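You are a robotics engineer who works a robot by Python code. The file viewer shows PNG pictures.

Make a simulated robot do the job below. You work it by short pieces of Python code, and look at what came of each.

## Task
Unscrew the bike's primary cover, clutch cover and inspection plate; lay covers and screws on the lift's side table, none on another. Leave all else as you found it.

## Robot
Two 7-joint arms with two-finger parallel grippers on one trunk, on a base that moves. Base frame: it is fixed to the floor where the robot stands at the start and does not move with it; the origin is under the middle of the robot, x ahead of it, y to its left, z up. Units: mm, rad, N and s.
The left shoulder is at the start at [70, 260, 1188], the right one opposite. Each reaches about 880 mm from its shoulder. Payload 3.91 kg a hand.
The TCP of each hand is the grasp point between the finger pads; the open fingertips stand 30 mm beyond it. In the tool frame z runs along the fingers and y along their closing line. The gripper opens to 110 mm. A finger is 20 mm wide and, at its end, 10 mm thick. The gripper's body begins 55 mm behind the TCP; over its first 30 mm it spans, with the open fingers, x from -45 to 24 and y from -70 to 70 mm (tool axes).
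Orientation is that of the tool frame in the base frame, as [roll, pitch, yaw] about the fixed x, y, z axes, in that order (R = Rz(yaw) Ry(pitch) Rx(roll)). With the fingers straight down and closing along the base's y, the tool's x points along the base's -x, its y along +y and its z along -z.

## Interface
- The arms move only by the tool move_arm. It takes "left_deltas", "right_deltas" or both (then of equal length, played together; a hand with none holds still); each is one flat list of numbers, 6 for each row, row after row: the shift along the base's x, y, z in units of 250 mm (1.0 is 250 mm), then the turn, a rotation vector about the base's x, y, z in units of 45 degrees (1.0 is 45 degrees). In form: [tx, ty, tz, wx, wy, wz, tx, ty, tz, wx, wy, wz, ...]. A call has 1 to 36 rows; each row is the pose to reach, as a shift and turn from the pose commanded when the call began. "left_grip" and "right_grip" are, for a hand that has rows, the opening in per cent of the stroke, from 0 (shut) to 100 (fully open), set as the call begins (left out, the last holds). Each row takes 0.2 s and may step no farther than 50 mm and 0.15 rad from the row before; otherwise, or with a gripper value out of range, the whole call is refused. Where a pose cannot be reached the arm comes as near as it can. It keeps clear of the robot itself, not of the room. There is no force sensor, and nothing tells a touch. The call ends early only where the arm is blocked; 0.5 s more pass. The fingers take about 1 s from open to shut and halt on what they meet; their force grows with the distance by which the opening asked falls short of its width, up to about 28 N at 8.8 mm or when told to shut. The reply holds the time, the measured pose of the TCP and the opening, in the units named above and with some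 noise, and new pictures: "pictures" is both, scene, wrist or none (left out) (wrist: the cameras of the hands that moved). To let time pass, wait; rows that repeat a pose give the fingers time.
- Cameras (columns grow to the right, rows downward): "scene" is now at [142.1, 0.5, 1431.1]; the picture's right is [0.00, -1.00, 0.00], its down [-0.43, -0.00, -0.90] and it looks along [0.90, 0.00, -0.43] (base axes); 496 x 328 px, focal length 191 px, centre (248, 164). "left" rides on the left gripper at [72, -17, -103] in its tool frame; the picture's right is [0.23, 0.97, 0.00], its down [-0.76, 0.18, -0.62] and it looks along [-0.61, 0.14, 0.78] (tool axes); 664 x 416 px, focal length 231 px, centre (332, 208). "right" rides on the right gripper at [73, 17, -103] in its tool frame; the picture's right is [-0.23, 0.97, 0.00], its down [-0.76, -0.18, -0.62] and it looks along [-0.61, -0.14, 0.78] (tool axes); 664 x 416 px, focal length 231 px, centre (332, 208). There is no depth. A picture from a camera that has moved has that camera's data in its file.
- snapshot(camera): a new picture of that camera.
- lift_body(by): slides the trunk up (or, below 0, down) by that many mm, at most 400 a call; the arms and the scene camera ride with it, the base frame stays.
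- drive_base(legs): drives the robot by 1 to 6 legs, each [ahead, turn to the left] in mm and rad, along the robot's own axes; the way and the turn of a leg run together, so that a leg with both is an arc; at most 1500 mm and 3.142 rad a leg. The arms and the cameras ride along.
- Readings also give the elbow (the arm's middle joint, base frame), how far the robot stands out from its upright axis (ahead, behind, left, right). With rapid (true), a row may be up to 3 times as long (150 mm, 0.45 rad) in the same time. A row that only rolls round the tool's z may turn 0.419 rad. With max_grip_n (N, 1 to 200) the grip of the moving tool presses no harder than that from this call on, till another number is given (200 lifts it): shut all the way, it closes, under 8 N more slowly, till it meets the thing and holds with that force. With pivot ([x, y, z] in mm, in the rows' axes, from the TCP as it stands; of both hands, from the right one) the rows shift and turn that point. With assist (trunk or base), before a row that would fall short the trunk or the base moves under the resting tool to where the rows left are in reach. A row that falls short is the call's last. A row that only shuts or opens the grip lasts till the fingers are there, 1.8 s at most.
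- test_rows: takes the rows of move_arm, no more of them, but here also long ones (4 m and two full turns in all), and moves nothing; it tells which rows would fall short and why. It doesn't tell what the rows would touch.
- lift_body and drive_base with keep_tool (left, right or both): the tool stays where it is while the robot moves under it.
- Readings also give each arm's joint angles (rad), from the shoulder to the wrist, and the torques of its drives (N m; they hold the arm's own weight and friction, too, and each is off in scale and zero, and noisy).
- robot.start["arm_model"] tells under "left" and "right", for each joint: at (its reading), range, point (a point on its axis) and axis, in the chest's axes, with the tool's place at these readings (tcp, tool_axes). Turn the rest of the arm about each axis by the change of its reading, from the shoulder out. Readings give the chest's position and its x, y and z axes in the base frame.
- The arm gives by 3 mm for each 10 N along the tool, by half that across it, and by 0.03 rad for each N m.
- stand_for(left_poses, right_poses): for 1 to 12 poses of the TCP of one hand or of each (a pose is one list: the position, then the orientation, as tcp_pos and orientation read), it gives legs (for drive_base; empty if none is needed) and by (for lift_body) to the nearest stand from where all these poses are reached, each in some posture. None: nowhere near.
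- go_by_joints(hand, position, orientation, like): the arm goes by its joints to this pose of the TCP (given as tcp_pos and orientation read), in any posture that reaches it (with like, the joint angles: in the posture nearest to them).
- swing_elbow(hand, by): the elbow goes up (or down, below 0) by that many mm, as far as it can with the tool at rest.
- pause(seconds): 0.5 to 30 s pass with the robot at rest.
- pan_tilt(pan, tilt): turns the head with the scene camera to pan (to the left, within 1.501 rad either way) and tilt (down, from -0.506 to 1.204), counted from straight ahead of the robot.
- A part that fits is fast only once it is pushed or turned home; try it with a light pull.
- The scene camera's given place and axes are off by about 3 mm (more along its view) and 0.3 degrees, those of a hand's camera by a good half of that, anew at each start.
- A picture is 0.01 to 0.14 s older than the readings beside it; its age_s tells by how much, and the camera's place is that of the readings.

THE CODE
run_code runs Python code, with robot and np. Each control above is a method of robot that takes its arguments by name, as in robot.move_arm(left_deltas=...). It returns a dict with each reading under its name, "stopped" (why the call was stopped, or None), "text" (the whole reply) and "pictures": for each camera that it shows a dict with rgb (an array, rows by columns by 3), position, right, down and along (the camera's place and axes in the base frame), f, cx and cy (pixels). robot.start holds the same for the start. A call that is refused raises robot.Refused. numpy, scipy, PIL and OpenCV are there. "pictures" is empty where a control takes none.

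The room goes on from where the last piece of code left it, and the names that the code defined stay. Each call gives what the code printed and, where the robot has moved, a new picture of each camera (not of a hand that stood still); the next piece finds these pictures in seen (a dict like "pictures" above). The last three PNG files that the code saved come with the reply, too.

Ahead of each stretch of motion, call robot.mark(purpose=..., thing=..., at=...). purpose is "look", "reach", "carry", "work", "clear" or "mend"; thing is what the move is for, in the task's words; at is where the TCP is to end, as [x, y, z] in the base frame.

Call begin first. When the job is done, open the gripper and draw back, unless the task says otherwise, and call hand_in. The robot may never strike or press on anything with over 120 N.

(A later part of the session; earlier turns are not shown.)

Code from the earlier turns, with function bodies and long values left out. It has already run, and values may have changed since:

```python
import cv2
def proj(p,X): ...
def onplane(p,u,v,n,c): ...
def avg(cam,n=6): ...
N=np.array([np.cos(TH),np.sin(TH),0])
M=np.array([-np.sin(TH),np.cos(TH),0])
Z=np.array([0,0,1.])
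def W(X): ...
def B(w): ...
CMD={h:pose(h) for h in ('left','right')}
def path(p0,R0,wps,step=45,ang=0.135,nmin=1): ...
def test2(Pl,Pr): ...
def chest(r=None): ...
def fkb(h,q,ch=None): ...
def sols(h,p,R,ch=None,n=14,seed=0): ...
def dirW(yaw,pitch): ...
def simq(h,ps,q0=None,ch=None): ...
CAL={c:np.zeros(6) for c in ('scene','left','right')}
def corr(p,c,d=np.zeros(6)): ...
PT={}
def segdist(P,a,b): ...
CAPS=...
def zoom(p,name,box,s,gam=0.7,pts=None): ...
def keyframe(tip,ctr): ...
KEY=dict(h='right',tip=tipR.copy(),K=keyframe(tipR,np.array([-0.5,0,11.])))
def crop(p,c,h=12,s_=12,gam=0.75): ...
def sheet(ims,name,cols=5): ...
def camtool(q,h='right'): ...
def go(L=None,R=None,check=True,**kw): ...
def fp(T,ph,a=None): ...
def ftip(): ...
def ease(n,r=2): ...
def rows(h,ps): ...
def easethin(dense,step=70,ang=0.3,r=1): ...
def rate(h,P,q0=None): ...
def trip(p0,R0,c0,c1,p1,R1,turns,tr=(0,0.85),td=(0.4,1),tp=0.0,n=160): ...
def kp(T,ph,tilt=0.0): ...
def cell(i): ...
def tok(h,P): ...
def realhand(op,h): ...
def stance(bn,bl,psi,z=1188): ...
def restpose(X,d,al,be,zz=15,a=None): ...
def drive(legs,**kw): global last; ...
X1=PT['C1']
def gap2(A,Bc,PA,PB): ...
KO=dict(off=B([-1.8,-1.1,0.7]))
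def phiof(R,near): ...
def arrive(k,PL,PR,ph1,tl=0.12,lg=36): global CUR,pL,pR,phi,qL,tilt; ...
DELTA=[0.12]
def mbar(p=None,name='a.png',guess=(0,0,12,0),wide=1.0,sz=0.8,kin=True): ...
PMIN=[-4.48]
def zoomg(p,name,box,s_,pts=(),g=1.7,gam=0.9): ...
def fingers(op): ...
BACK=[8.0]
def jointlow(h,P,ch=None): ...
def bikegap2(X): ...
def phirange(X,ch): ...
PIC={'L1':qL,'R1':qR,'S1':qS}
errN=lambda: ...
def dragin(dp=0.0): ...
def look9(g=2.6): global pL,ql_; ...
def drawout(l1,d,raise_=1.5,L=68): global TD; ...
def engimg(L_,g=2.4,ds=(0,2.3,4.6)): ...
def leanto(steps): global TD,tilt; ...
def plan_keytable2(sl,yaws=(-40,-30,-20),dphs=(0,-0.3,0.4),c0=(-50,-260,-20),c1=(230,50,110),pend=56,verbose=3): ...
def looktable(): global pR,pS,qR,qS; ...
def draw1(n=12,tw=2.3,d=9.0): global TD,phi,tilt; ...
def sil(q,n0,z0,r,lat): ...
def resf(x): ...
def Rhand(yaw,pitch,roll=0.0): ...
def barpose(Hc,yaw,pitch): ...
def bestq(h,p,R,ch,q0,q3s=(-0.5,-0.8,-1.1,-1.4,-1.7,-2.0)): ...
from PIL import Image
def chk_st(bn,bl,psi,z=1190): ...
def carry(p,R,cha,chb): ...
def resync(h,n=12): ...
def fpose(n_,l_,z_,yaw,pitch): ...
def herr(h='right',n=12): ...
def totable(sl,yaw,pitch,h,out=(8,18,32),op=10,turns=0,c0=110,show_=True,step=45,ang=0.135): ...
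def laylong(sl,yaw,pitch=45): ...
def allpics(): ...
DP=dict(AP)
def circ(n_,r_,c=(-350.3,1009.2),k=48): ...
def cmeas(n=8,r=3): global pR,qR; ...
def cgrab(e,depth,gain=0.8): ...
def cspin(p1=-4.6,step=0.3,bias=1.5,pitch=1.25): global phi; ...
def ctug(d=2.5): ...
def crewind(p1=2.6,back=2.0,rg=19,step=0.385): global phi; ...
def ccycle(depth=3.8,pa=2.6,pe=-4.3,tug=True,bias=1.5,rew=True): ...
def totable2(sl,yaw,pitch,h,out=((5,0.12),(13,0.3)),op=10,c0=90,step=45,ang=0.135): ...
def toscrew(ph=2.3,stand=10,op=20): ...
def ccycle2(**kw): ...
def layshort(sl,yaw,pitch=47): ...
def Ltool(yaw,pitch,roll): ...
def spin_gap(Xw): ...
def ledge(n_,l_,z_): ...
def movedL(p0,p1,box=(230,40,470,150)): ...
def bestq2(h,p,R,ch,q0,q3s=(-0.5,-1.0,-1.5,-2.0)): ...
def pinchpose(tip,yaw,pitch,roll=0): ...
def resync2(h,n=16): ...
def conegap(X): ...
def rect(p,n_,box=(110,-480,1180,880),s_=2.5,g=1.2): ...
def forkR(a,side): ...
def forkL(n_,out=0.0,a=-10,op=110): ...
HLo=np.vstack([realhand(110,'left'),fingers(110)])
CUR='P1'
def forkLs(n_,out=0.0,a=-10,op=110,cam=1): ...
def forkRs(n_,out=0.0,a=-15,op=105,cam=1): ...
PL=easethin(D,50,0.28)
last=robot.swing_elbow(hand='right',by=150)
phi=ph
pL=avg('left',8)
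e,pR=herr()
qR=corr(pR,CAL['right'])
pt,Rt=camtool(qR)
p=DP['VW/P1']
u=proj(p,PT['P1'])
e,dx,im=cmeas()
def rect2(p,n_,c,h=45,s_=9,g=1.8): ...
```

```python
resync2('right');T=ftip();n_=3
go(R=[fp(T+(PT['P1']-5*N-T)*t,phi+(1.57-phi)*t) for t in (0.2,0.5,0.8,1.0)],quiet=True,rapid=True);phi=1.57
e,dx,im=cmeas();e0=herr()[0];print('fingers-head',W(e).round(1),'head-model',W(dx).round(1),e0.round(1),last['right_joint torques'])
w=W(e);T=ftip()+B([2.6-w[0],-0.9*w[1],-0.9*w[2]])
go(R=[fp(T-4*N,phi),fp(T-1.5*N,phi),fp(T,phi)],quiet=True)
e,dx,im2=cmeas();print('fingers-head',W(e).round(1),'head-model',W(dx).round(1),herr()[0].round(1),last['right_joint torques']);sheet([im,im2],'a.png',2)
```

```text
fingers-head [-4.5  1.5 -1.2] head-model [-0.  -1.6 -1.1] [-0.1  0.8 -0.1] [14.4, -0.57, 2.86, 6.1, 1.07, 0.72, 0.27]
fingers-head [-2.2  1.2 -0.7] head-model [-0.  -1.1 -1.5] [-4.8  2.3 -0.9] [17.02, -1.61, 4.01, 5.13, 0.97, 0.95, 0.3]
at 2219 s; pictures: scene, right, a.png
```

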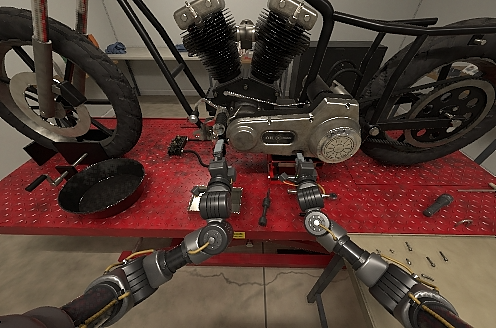

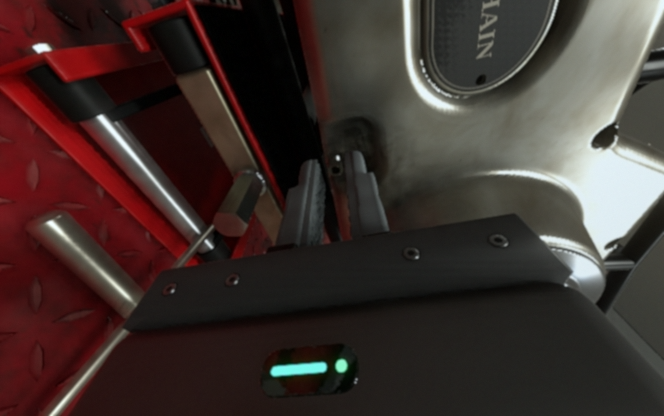

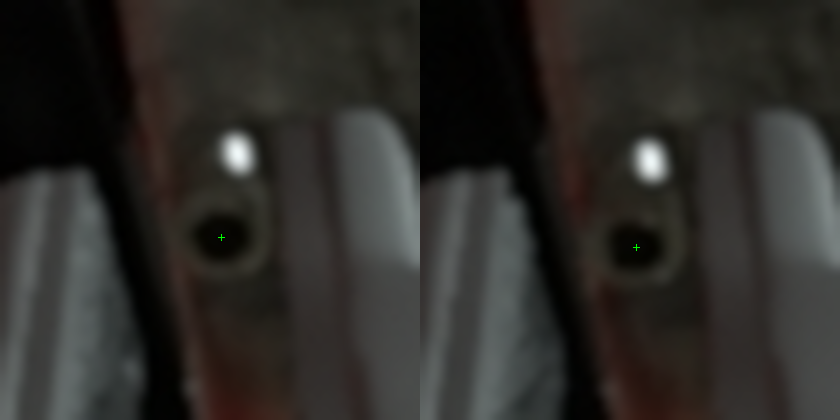

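```python
go(R=[fp(ftip()-10*N,phi),fp(ftip()-25*N,phi)],quiet=True)
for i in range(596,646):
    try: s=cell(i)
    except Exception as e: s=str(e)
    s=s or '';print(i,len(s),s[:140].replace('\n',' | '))
```

```text
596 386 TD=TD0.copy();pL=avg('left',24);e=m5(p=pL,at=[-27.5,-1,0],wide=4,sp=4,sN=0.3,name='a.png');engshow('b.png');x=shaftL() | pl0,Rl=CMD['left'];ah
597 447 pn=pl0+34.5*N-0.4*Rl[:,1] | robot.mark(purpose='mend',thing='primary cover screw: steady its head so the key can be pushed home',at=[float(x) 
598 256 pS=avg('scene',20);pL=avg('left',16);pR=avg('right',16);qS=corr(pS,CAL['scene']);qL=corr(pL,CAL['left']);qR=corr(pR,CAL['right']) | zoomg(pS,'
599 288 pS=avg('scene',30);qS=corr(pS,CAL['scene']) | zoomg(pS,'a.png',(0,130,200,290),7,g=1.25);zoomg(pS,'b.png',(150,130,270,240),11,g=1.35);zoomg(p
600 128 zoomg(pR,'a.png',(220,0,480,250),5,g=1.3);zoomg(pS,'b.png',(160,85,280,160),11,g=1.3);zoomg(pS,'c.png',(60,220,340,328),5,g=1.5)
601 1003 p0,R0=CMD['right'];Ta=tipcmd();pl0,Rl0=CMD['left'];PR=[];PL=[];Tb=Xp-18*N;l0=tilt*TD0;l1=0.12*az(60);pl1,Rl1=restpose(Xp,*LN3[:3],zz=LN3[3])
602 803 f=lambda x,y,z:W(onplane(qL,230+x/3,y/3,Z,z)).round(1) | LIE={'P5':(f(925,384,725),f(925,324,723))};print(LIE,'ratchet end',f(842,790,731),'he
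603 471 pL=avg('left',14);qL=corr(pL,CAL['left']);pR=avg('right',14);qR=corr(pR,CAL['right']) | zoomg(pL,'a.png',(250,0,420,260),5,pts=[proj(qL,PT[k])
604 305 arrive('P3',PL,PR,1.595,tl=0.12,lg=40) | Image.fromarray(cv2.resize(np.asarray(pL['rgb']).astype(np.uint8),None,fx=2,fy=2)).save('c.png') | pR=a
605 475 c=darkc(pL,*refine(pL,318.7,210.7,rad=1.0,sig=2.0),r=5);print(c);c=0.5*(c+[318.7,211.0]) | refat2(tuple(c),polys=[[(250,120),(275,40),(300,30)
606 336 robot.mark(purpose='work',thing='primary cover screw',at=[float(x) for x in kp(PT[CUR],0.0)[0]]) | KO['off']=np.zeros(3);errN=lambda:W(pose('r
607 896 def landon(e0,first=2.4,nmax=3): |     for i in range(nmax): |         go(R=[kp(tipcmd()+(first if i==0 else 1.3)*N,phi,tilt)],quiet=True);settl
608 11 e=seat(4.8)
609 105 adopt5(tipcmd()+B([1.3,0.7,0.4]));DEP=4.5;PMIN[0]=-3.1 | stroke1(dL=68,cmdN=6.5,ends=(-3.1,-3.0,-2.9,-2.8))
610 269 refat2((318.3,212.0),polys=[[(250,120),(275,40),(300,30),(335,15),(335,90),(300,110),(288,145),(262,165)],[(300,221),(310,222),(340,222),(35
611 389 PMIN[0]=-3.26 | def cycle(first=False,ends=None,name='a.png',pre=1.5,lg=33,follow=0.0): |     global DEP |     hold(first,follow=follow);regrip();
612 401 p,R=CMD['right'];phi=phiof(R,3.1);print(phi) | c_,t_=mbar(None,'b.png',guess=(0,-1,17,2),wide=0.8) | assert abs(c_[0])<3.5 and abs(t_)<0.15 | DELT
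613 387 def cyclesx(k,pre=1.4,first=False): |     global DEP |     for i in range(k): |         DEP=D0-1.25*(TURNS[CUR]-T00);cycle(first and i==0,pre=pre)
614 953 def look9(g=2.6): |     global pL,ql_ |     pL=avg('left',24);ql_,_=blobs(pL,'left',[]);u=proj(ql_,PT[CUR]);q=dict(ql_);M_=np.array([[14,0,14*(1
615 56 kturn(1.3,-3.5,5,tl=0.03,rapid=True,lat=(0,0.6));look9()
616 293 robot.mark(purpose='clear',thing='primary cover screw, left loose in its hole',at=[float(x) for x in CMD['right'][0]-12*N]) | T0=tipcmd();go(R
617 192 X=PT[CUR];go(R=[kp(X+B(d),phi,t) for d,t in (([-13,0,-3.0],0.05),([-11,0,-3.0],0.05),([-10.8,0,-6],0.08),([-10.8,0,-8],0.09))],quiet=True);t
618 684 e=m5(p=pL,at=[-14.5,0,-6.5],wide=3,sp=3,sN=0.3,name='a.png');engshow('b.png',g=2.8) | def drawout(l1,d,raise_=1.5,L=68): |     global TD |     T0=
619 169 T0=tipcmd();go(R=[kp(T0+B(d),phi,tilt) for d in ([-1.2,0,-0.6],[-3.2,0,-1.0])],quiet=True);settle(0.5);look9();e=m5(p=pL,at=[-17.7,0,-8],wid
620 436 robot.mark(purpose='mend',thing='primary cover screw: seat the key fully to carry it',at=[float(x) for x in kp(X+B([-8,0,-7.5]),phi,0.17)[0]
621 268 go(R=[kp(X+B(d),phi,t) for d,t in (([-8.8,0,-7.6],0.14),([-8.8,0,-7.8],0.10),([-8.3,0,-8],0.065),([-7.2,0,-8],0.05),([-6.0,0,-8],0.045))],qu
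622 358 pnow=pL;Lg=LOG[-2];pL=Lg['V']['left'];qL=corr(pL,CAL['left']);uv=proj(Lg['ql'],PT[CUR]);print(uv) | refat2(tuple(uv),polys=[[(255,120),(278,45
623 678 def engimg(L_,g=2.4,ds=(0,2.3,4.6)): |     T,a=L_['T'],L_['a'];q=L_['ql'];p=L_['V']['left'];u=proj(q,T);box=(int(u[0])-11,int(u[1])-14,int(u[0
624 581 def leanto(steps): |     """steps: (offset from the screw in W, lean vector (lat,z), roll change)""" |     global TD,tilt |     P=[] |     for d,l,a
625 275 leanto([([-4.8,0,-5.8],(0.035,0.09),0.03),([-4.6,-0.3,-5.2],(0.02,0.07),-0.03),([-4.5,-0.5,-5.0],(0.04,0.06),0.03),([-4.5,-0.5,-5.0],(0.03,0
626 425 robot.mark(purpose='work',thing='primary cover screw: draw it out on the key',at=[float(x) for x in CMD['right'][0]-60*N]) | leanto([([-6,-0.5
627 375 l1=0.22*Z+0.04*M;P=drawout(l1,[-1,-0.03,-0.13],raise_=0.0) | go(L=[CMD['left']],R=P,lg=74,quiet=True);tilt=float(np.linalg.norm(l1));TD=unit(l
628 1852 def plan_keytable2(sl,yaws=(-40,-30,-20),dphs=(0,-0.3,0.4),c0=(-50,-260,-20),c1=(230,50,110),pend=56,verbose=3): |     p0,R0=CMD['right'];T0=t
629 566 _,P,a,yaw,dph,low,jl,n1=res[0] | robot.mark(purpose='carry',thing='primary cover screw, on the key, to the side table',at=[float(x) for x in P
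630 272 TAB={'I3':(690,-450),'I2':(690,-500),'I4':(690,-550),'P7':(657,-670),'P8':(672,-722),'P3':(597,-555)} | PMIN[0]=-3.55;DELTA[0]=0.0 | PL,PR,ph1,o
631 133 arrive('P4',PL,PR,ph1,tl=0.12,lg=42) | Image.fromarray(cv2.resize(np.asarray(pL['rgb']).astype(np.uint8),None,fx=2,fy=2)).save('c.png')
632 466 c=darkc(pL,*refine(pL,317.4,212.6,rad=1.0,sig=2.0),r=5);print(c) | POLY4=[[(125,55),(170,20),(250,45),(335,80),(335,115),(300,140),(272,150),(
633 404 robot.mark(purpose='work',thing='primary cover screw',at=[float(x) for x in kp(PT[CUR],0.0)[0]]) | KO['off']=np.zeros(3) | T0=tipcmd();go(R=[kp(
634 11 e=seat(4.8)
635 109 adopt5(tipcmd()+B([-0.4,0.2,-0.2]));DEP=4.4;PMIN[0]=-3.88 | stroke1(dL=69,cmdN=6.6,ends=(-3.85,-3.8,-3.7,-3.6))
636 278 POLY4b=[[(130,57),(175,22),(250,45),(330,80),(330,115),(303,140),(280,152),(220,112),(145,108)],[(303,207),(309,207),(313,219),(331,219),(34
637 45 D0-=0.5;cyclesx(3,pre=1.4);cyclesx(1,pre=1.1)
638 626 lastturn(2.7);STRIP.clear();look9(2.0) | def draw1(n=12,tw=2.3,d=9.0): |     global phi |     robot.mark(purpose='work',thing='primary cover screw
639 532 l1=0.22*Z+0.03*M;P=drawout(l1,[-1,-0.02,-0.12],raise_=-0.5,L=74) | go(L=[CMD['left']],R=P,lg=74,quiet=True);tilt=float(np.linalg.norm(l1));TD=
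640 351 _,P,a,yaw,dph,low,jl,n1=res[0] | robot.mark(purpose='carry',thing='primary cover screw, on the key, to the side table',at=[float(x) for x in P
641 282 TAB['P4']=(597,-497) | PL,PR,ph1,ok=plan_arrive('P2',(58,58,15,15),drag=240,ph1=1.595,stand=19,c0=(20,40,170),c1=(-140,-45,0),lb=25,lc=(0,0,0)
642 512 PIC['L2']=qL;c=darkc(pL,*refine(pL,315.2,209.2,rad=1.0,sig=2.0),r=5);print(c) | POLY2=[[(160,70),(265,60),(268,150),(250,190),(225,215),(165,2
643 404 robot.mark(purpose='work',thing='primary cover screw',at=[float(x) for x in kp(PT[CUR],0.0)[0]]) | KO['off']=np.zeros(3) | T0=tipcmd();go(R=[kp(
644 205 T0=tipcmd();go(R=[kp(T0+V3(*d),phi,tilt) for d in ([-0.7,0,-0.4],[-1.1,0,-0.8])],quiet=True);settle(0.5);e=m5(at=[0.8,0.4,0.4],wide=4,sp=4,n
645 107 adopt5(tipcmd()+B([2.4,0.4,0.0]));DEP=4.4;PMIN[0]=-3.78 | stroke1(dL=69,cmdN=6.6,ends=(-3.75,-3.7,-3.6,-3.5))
at 2220 s; pictures: scene, right
```

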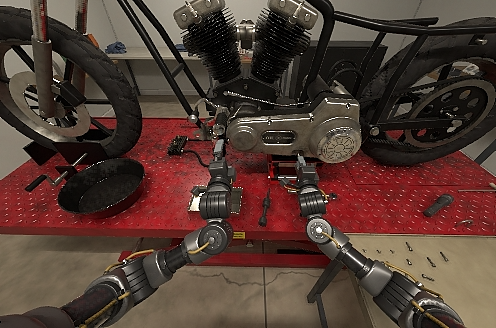

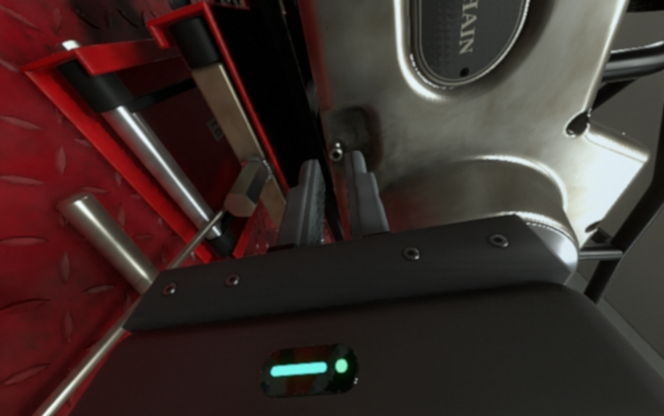

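```python
KEY['ctr']=np.array([-2.5,-0.3,22.]);p0,R0=CMD['right'];HRo=np.vstack([realhand(110,'right'),fingers(110)])
p1,R1=barpose([812,-293,765],-3,32);cands=[]
for turns in (0,-1):
    D,roll=trip(p0,R0,p0+B([-80,-10,0]),p1+B([-15,0,50]),p1,R1,turns,tr=(0.1,0.9),td=(0.2,1),n=80);P=easethin(D,50,0.3);Pd=[barpose([830,-293,732],-3,32)]
    print(round(roll,2),rate('right',P+Pd),tok('right',P+Pd),jointlow('right',P+Pd),min(conegap(W(p+HRo@R.T)).min() for p,R in P).round(),[int(W(p+HRo@R.T)[:,2].min()) for p,R in P]);cands.append(P)
print(phirange(PT['P1'],chest()),X1,BACK,PMIN,DELTA)
```

```text
1.59 {'n': 9, 'err': np.float64(0.0), 'marg': np.float64(0.0), 'travel': np.float64(2.4), 'maxstep': np.float64(0.39), 'q': array([ 0.05, -0.1 , -0.01,  1.72,  0.11, -0.75,  3.  ])} True [814. 817.] 21.0 [849, 838, 827, 814, 799, 785, 772, 754]
-4.7 {'n': 19, 'err': np.float64(0.0), 'marg': np.float64(0.4), 'travel': np.float64(4.7), 'maxstep': np.float64(0.28), 'q': array([ 0.87,  0.67, -1.78,  1.7 ,  0.54, -1.02, -1.85])} True [877. 817.] 25.0 [849, 846, 849, 845, 826, 815, 805, 800, 804, 796, 782, 772, 763, 759, 759, 763, 769, 754]
['q3 -0.6 phi -2.80..3.20 q5 0.66 el [-354  816]', 'q3 -1.0 phi -2.84..3.16 q5 1.09 el [-426  838]', 'q3 -1.4 phi -2.87..3.13 q5 1.46 el [-457  873]'] [ 959.145 -119.753  976.135] [8.0] [-3.78] [np.float64(-0.001392268919435423)]
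at 2220 s; pictures: scene
```

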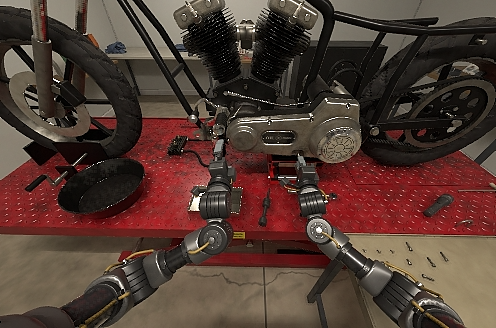

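```python
robot.mark(purpose='reach',thing='black hex key',at=[float(x) for x in barpose([830,-293,732],-3,32)[0]])
go(R=cands[0],rg=100,rapid=True)
e,pR=herr();qR=corr(pR,CAL['right']);print(e.round(1));Hc=np.array([829,-293,730.]);d=dirW(87,0)
zoom(pR,'a.png',(200,40,480,250),5,pts=[proj(qR,B(Hc+s*45*d)) for s in (-1,0,1)])
```

```text
t=2221.9 stopped=None
 left W=[863.5  54.1 993.9] err=[ 0.5  2.1 -1.5] rot=[0.004 0.002 0.003] grip=109.7 q=[ 0.56  0.18 -1.04  1.87  1.15 -0.7  -1.53]
 right W=[ 793.3 -290.8  775. ] err=[-1.4  1.6 -3.8] rot=[0.012 0.006 0.   ] grip=110.1 q=[ 0.01 -0.08 -0.05  1.86  0.15 -0.86  3.02]
[-1.5 -1.1 -2.7]
at 2222 s; pictures: scene, right, a.png
```

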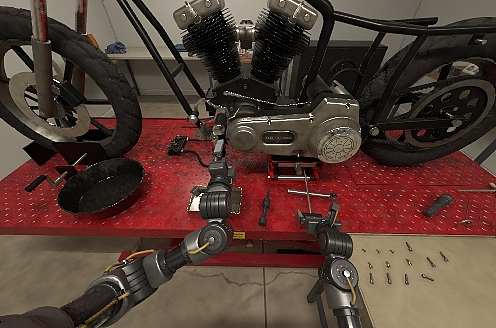

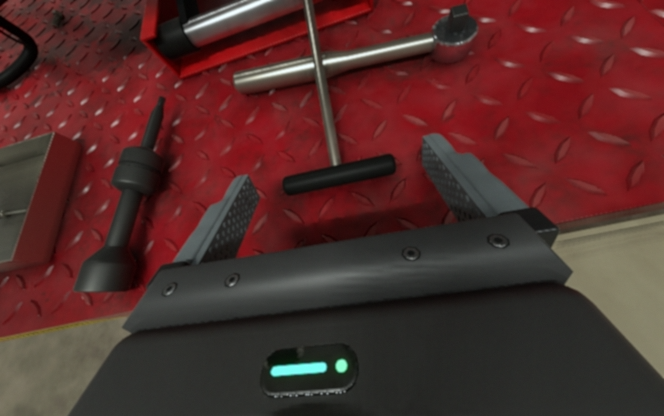

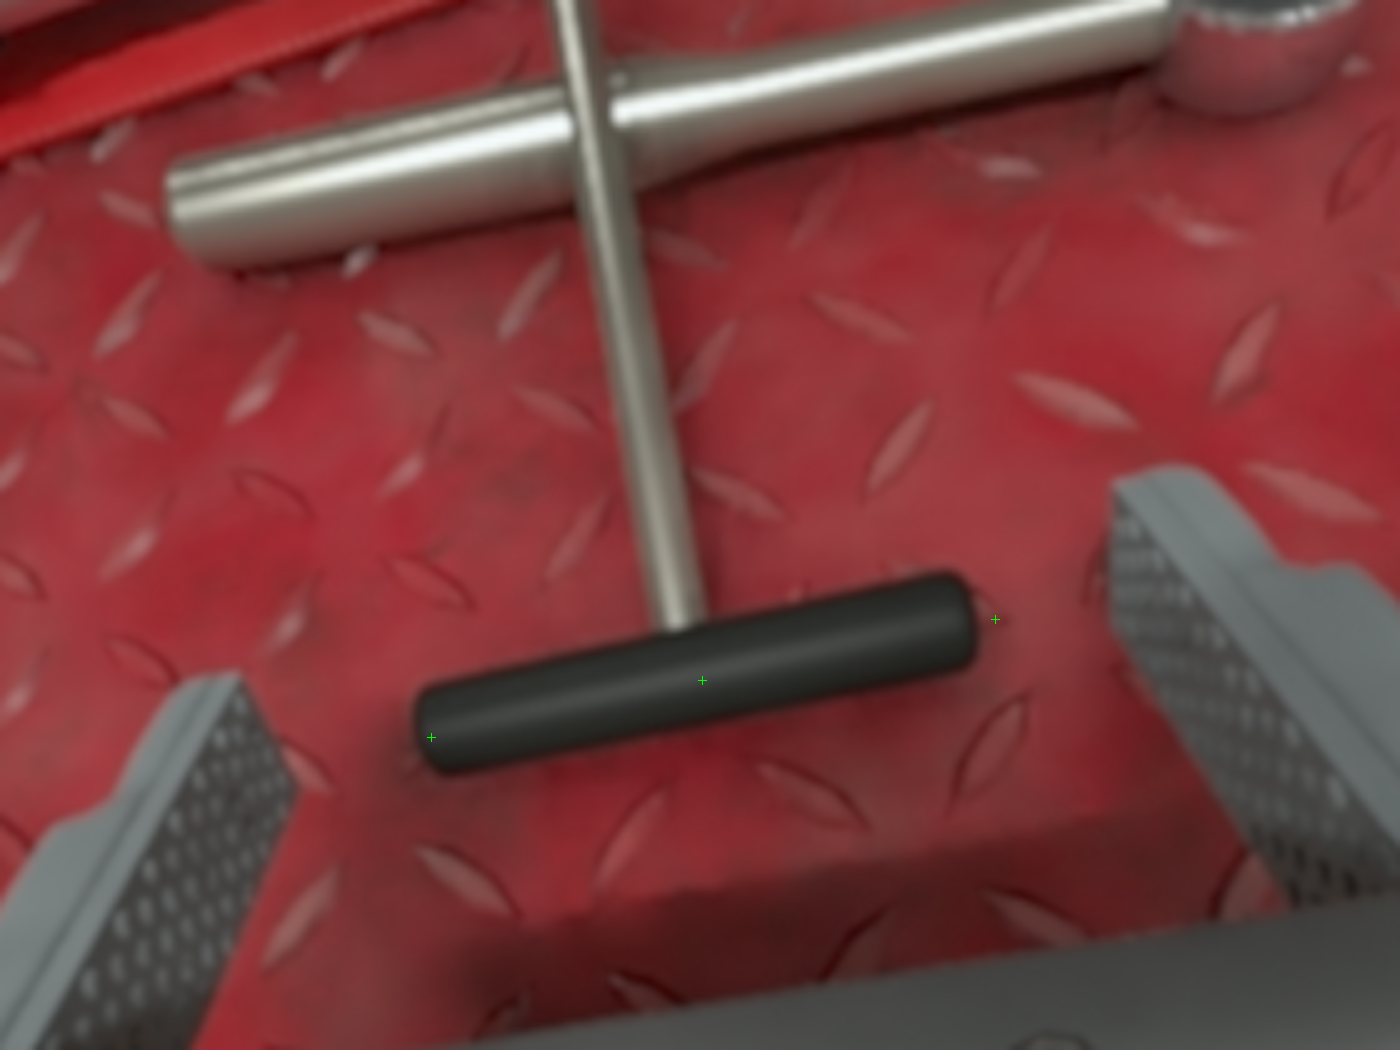

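```python
a_,b_=[W(onplane(qR,u,v,Z,729.6)) for u,v in ((284,186.2),(395,162.4))];Hc=(a_+b_)/2;ky=np.degrees(np.arctan2((a_-b_)[1],(a_-b_)[0]))-90;print(Hc.round(1),ky,np.linalg.norm(a_-b_));KEYHOME=(Hc.copy(),ky)
resync2('right');KEY['ctr']=np.array([-5,-0.3,24.3])
P=path(*CMD['right'],[barpose(Hc+[-3,0,8],ky,32)],step=16)+[barpose(Hc+[-0.5,0,2],ky,32),barpose(Hc,ky,32)]
go(R=P,quiet=True);print(herr()[0].round(1))
go(R=[CMD['right']],rg=0,quiet=True);print(last['right_gripper_width']);assert 88<last['right_gripper_width']<91.5
robot.mark(purpose='carry',thing='black hex key',at=[float(x) for x in B([700,-232,940])])
go(R=[barpose(Hc+[-2,0,6],ky,32),barpose(Hc+[-12,0,20],ky,32)])
pR=avg('right',8);qR=corr(pR,CAL['right']);zoom(pR,'a.png',(200,0,480,230),5)
```

```text
[ 830.9 -290.9  729.6] -2.798583325583593 89.50777160195437
[0.4 0.1 0.2]
89.1
t=2225.3 stopped=None
 left W=[862.7  55.7 993.5] err=[-0.3  3.7 -1.9] rot=[0.003 0.004 0.001] grip=109.7 q=[ 0.56  0.18 -1.04  1.87  1.15 -0.7  -1.53]
 right W=[ 801.8 -288.1  766. ] err=[ 0.9  2.2 -0.7] rot=[ 0.    -0.003 -0.004] grip=89.1 q=[ 0.03 -0.16  0.04  1.81  0.11 -0.81  2.92]
at 2225 s; pictures: scene, right, a.png
```

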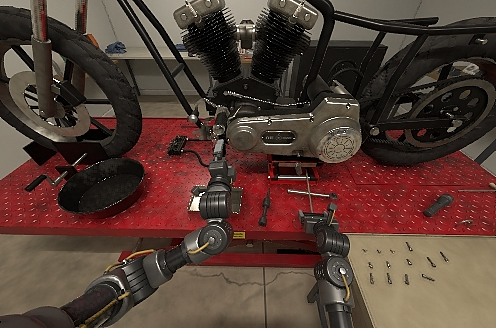

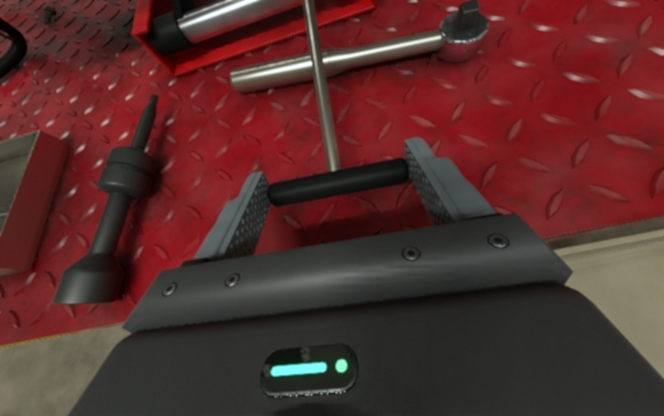

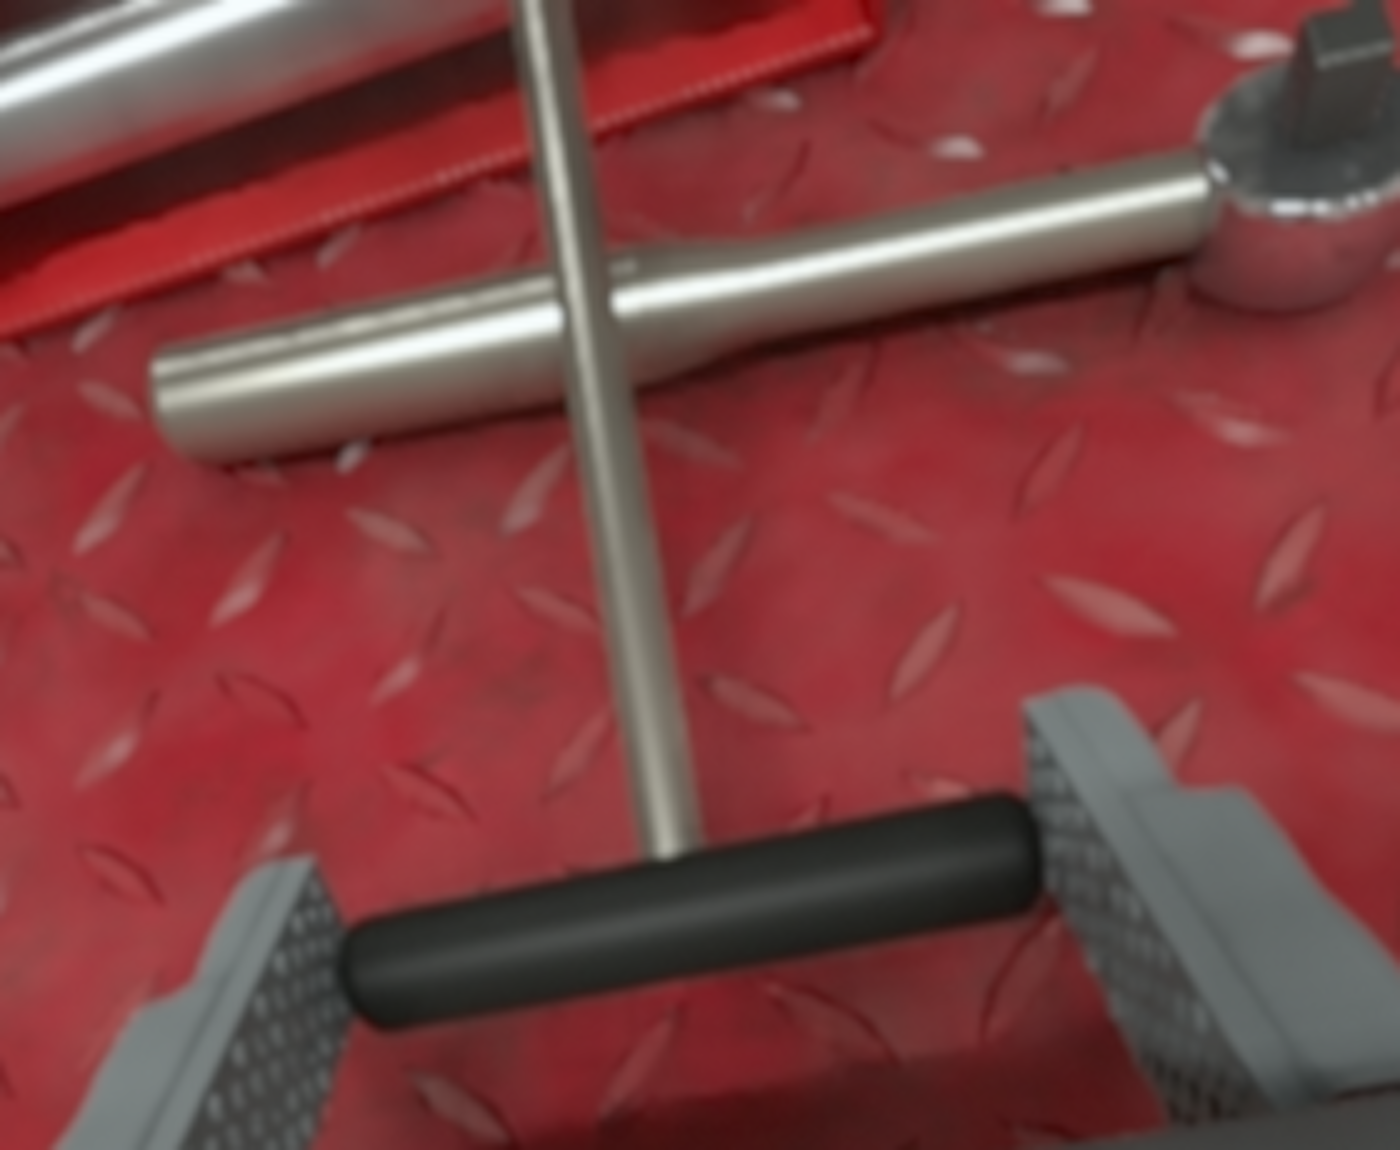

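```python
H0_=W(CMD['right'][0]+CMD['right'][1]@KEY['ctr'])
Pp=[barpose(H0_+(np.array([812,-284,832])-H0_)*t,ky*(1-t),32*(1-t)) for t in ease(8,1)]
Pb=[barpose([790,-282,830],0,0),barpose([755,-278,830],0,0),barpose([722,-270,834],0,0),barpose([708,-255,862],0,0),barpose([712,-240,900],0,0),barpose([718,-232,925],0,0)]
for P in (Pp,Pp+Pb):
    print(rate('right',P),robot.test_rows(right_deltas=rows('right',P))['text'][:200]);S=simq('right',P);print([W(fkb('right',s[0])[2][3]).round().astype(int).tolist() for s in S[::2]])
print([int(W(p+HRo@R.T)[:,2].min()) for p,R in Pp])
pS=avg('scene',8);qS=corr(pS,CAL['scene']);zoomg(pS,'a.png',(255,140,345,205),12,g=1.6,pts=[proj(qS,B(x)) for x in ([1015,-284,837],[1015,-284,861],[1028,-284,765])])
```

```text
{'n': 8, 'err': np.float64(0.0), 'marg': np.float64(0.0), 'travel': np.float64(0.7), 'maxstep': np.float64(0.09), 'q': array([-0.09, -0.19,  0.15,  1.84, -0.2 , -0.18,  3.  ])} every row is in reach
[[330, -247, 818], [311, -252, 816], [299, -244, 817], [293, -237, 818]]
{'n': 14, 'err': np.float64(0.0), 'marg': np.float64(0.0), 'travel': np.float64(1.5), 'maxstep': np.float64(0.12), 'q': array([-0.32, -0.38,  0.04,  2.3 , -0.2 , -0.42,  2.88])} right hand would fall short: row 9, 10, 11, 12 (row 9: the arm would meet the robot's body; short by 11.0 mm and 0.0 rad; another posture of the arm reaches the last pose; with assist the robot looks 
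[[330, -247, 818], [311, -252, 816], [299, -244, 817], [293, -237, 818], [270, -231, 820], [203, -215, 833], [200, -176, 846]]
[748, 760, 770, 774, 779, 784, 789, 789]
at 2225 s; pictures: scene, a.png
```

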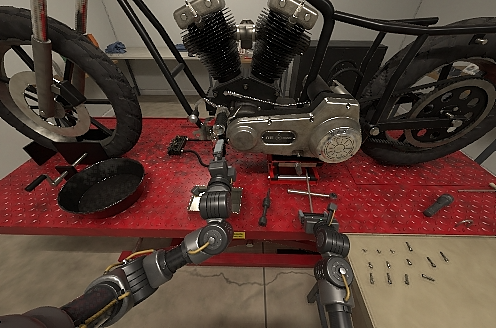

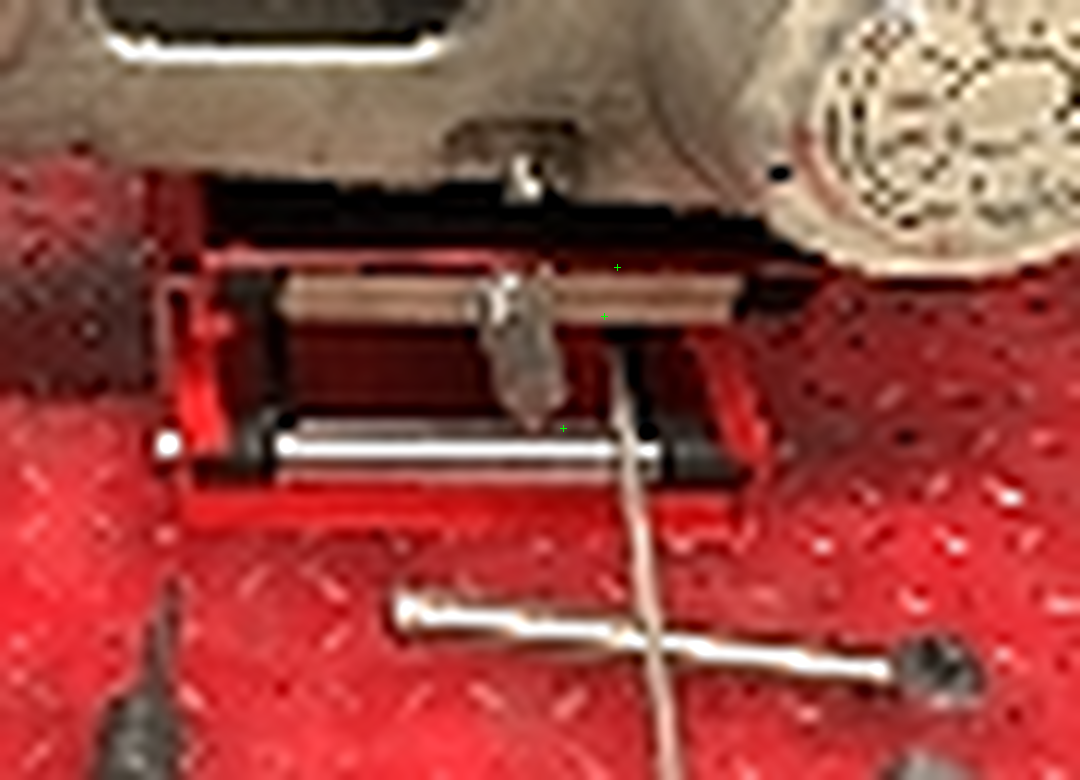

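```python
chK=stance(133,-37,-0.03,1191);print(phirange(PT['P1'],chK))
for al,be in ((58,15),(58,5),(50,15)):
    p,R=restpose(PT['P1'],69,al,be,zz=18);s=sols('left',p,R,chK,n=6);print(al,be,*(('%.2f'%s[0][0],s[0][1].round(2)) if s else ('no',)),bikegap2(W(p+realhand(40,'left')@R.T)).min().round())
go(R=Pp);pR=avg('right',8);qR=corr(pR,CAL['right']);p,R=camtool(qR)
zoom(pR,'a.png',(260,40,420,200),6,pts=[proj(qR,p+R@(KEY['ctr']+[0,0,d])) for d in (0,50,100,150,233)])
```

```text
['q3 -0.6 phi -3.00..3.00 q5 0.60 el [-364  828]', 'q3 -1.0 phi -3.14..2.86 q5 0.95 el [-431  866]', 'q3 -1.4 phi -3.25..2.75 q5 1.24 el [-462  913]']
58 15 0.12 [ 1.2  -0.28 -1.14  0.26 -0.27  0.34  2.25] 34.0
58 5 no 36.0
50 15 0.11 [ 0.99 -0.29 -0.5   0.53 -0.36 -0.07  1.64] 33.0
t=2227.2 stopped=None
 left W=[862.6  55.7 993.6] err=[-0.4  3.7 -1.8] rot=[0.003 0.004 0.001] grip=109.7 q=[ 0.56  0.18 -1.04  1.87  1.15 -0.7  -1.53]
 right W=[ 788.  -281.   836.2] err=[ 0.3  3.3 -0.8] rot=[0.006 0.001 0.001] grip=89.2 q=[-0.09 -0.17  0.11  1.84 -0.16 -0.18  3.01]
at 2227 s; pictures: scene, right, a.png
```

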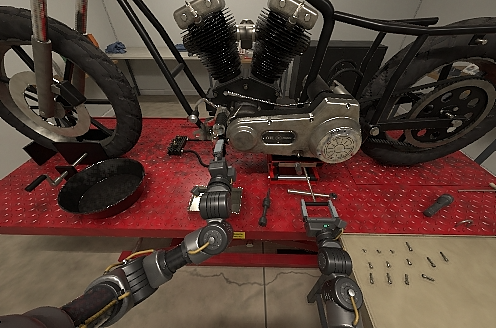

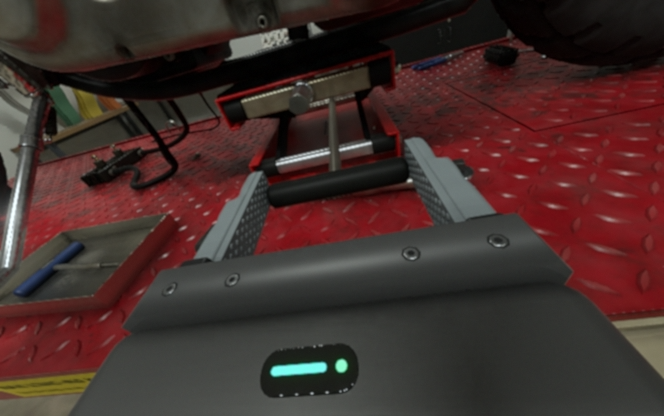

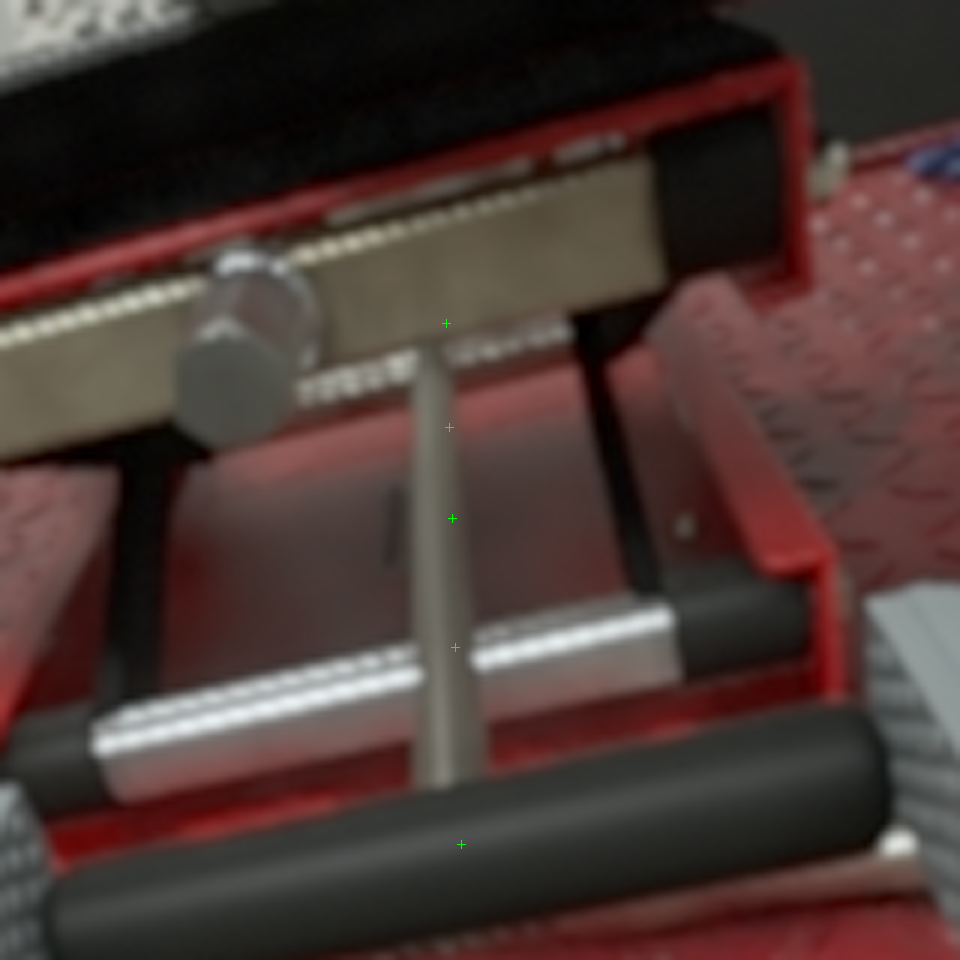

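```python
PIC['Rjack']=qR;print('I1',W(onplane(qR,374.2,127.5,Z,731)).round(1))
drive([[-85,0],[0,-0.19]],keep_tool='right')
c,C=chest();print(W(c),np.arctan2(C[:,0]@M,C[:,0]@N));resync2('right');resync2('left')
pR=avg('right',10);qR=corr(pR,CAL['right']);p,R=camtool(qR)
c_,t_=mbar(None,'b.png',guess=(-5,-1,24,0),wide=0.8);print(c_,t_)
zoom(pR,'a.png',(260,40,420,200),6,pts=[proj(qR,p+R@(KEY['ctr']+[0,0,d])) for d in (0,50,100,150,233)])
print(phirange(PT['P1'],chest()))
for al,be in ((58,15),(58,5),(50,15)):
    p,R=restpose(PT['P1'],69,al,be,zz=18);s=sols('left',p,R,None,n=6);print(al,be,*(('%.2f'%s[0][0],s[0][1].round(2)) if s else ('no',)))
```

```text
I1 [1147.6 -341.7  731. ]
None ['robot x, y, heading: [146.4, -8.3, 0.118]', 'chest position: [150.8, -10.8, 1191.8]']
t=2230.7 stopped=None
 left W=[781.6  36.1 993.4] err=[-0.7  4.5 -1.6] rot=[ 0.004  0.002 -0.001] grip=109.7 q=[ 0.55  0.18 -1.03  1.87  1.14 -0.7  -1.53]
 right W=[ 788.7 -279.8  836.2] err=[0. 0. 0.] rot=[0. 0. 0.] grip=89.6 q=[ 0.16 -0.18  0.11  1.55 -0.14 -0.15  2.97]
[ 146.307  -38.1   1191.8  ] -0.06498239837711718
 bar [ -1.6  -1.1 -52.8] turn -0.043 score 10;[ -1.577  -1.132 -52.837] -0.04331932131692283
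['q3 -0.6 phi -2.97..3.03 q5 0.57 el [-355  825]', 'q3 -1.0 phi -3.11..2.89 q5 0.93 el [-426  860]', 'q3 -1.4 phi -3.22..2.78 q5 1.23 el [-460  907]']
58 15 0.22 [ 1.   -0.19 -0.56  0.6  -0.51 -0.04  1.76]
58 5 0.21 [ 1.23 -0.19 -2.3   0.39  0.59  0.13 -2.77]
50 15 0.20 [ 0.89 -0.2  -0.56  0.78 -0.33 -0.18  1.73]
at 2231 s; pictures: scene, right, left, b.png, a.png
```

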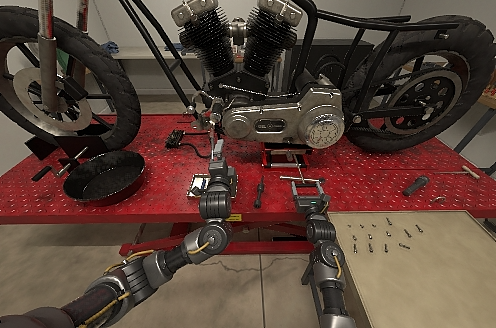

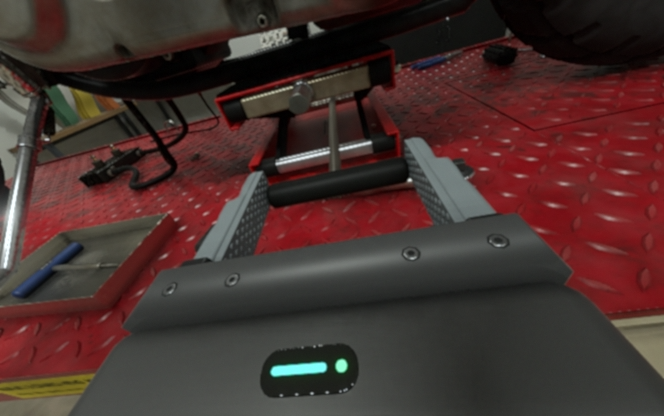

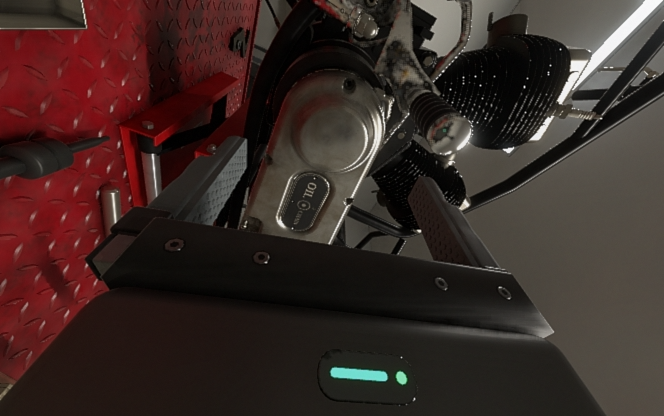

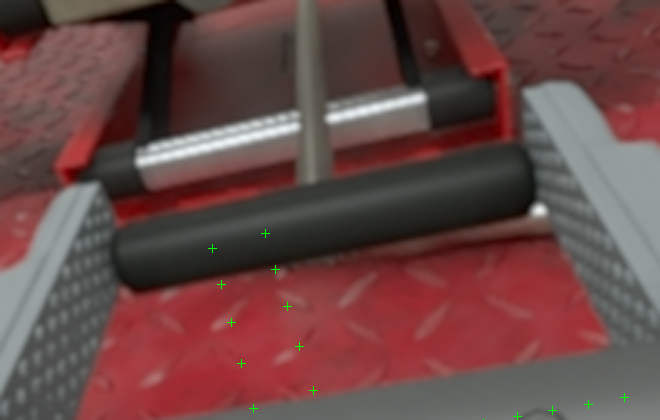

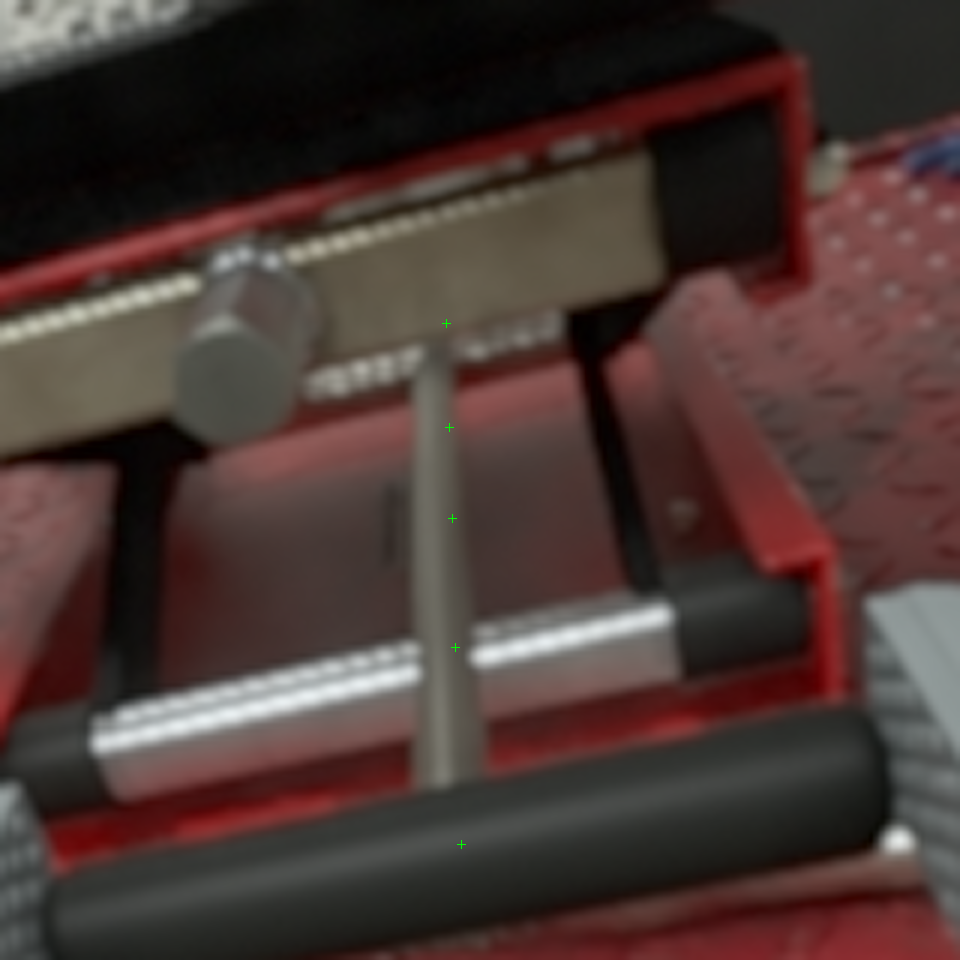

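```python
KEY['tip']=KEY['ctr']+np.array([0,-3.5,233.5]);KEY['K']=keyframe(KEY['tip'],KEY['ctr']);KO['off']=np.zeros(3);TD=Z.copy();CUR='P1';X=PT['P1']
p0,R0=CMD['right'];ph0=phiof(R0,3.14);print(ph0)
ph1=2.75;tl=0.10;pe,Re=kp(X-19*N+1.5*Z,ph1,tl)
P0_=[(p0-d*N,R0) for d in (18,45)];p0b=P0_[-1][0]
D,roll=trip(p0b,R0,p0b+B([-60,0,0]),pe+B([-25,-10,-25]),pe,Re,0,tr=(0.2,1),td=(0.3,1),n=80);PR=P0_+easethin(D,30,0.135)
print(round(roll,2),rate('right',PR),jointlow('right',PR),[W(p+R@KEY['tip']).round().astype(int).tolist() for p,R in PR])
pl,Rl=CMD['left'];pl1,Rl1=restpose(X,58,58,15,zz=15);HL4=np.vstack([realhand(46,'left'),fingers(46)])
for turns in (0,-1):
    D,roll=trip(pl,Rl,pl+B([0,-40,-10]),pl1-70*Rl1[:,2],pl1,Rl1,turns,tr=(0,0.75),td=(0,0.75),n=80)
    if -4.5<roll<-1.5: break
PL=easethin(D,40,0.28);print(round(roll,2),rate('left',PL),[int(bikegap2(W(p+HL4@R.T)).min()) for p,R in PL])
PR2=PR+[PR[-1]]*3;KSn=np.vstack([KEY['ctr']+(KEY['tip']-KEY['ctr'])*t for t in np.linspace(0,1,60)])
print(gap2(HL4,KSn,PL,PR2),gap2(HL4,realhand(90,'right'),PL,PR2)[-5:]);print(test2(PL,PR2)[:400])
```

```text
3.141574960997197
-0.39 {'n': 8, 'err': np.float64(0.0), 'marg': np.float64(0.02), 'travel': np.float64(0.9), 'maxstep': np.float64(0.13), 'q': array([-0.08, -0.27, -0.04,  1.94, -0.06, -0.21,  2.5 ])} [819. 824.] [[1028, -281, 831], [1001, -281, 831], [988, -280, 832], [965, -274, 839], [950, -262, 857], [946, -248, 887], [952, -236, 917], [959, -232, 928]]
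-2.71 {'n': 14, 'err': np.float64(0.0), 'marg': np.float64(0.16), 'travel': np.float64(5.1), 'maxstep': np.float64(0.39), 'q': array([ 1.12, -0.27, -0.34,  0.26, -0.57,  0.03,  1.5 ])} [94, 97, 100, 107, 112, 101, 92, 94, 90, 84, 78, 68, 40, 25]
[304, 285, 273, 257, 221, 178, 137, 112, 96, 79, 62, 36, 20, 20] [88, 77, 68, 63, 62]
every row is in reach
at 2231 s; pictures: scene
```

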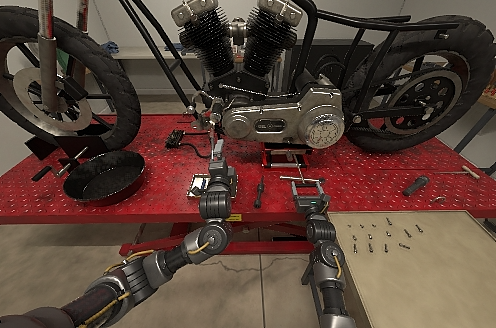

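```python
D,roll=trip(p0b,R0,p0b+B([-85,0,0]),pe+B([-30,-10,-25]),pe,Re,0,tr=(0.2,1),td=(0.3,1),n=80);PR=P0_+easethin(D,30,0.135);PR2=PR+[PR[-1]]*3
pl1,Rl1=restpose(X,62,50,15,zz=15);D,roll=trip(pl,Rl,pl+B([0,-40,-10]),pl1-70*Rl1[:,2],pl1,Rl1,turns,tr=(0,0.75),td=(0,0.75),n=80);PL=easethin(D,40,0.28)
print(round(roll,2),rate('left',PL),[W(p+R@KEY['tip']).round().astype(int).tolist() for p,R in PR],gap2(HL4,KSn,PL,PR2)[-4:],gap2(HL4,realhand(90,'right'),PL,PR2)[-4:],round(bikegap2(W(pl1+HL4@Rl1.T)).min()))
assert 'would fall' not in test2(PL,PR2)
arrive('P1',PL,PR2,ph1,tl=tl,lg=42)
Image.fromarray(cv2.resize(np.asarray(pL['rgb']).astype(np.uint8),None,fx=2,fy=2)).save('c.png')
```

```text
-2.71 {'n': 13, 'err': np.float64(0.0), 'marg': np.float64(0.11), 'travel': np.float64(4.4), 'maxstep': np.float64(0.38), 'q': array([ 0.89, -0.32, -0.18,  0.67, -0.42, -0.24,  1.36])} [[1028, -281, 831], [1001, -281, 831], [987, -280, 832], [960, -276, 836], [940, -264, 852], [938, -248, 885], [950, -236, 917], [959, -232, 928]] [63, 37, 19, 19] [58, 53, 47, 47] 26
t=2234.3 stopped=None
 left W=[ 906.9 -220.7  926.9] err=[ 0.5 -0.2 -2.6] rot=[ 0.     0.003 -0.003] grip=46.5 q=[ 0.9  -0.3  -0.23  0.65 -0.42 -0.21  1.4 ]
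 right W=[ 703.4 -226.3  905.6] err=[ 1.4  3.4 -1.2] rot=[0.008 0.001 0.006] grip=89.6 q=[-0.05 -0.13 -0.2   1.93  0.13 -0.21  2.58]
predicted [320.7 203.7]
at 2234 s; pictures: scene, right, left, a.png, c.png
```

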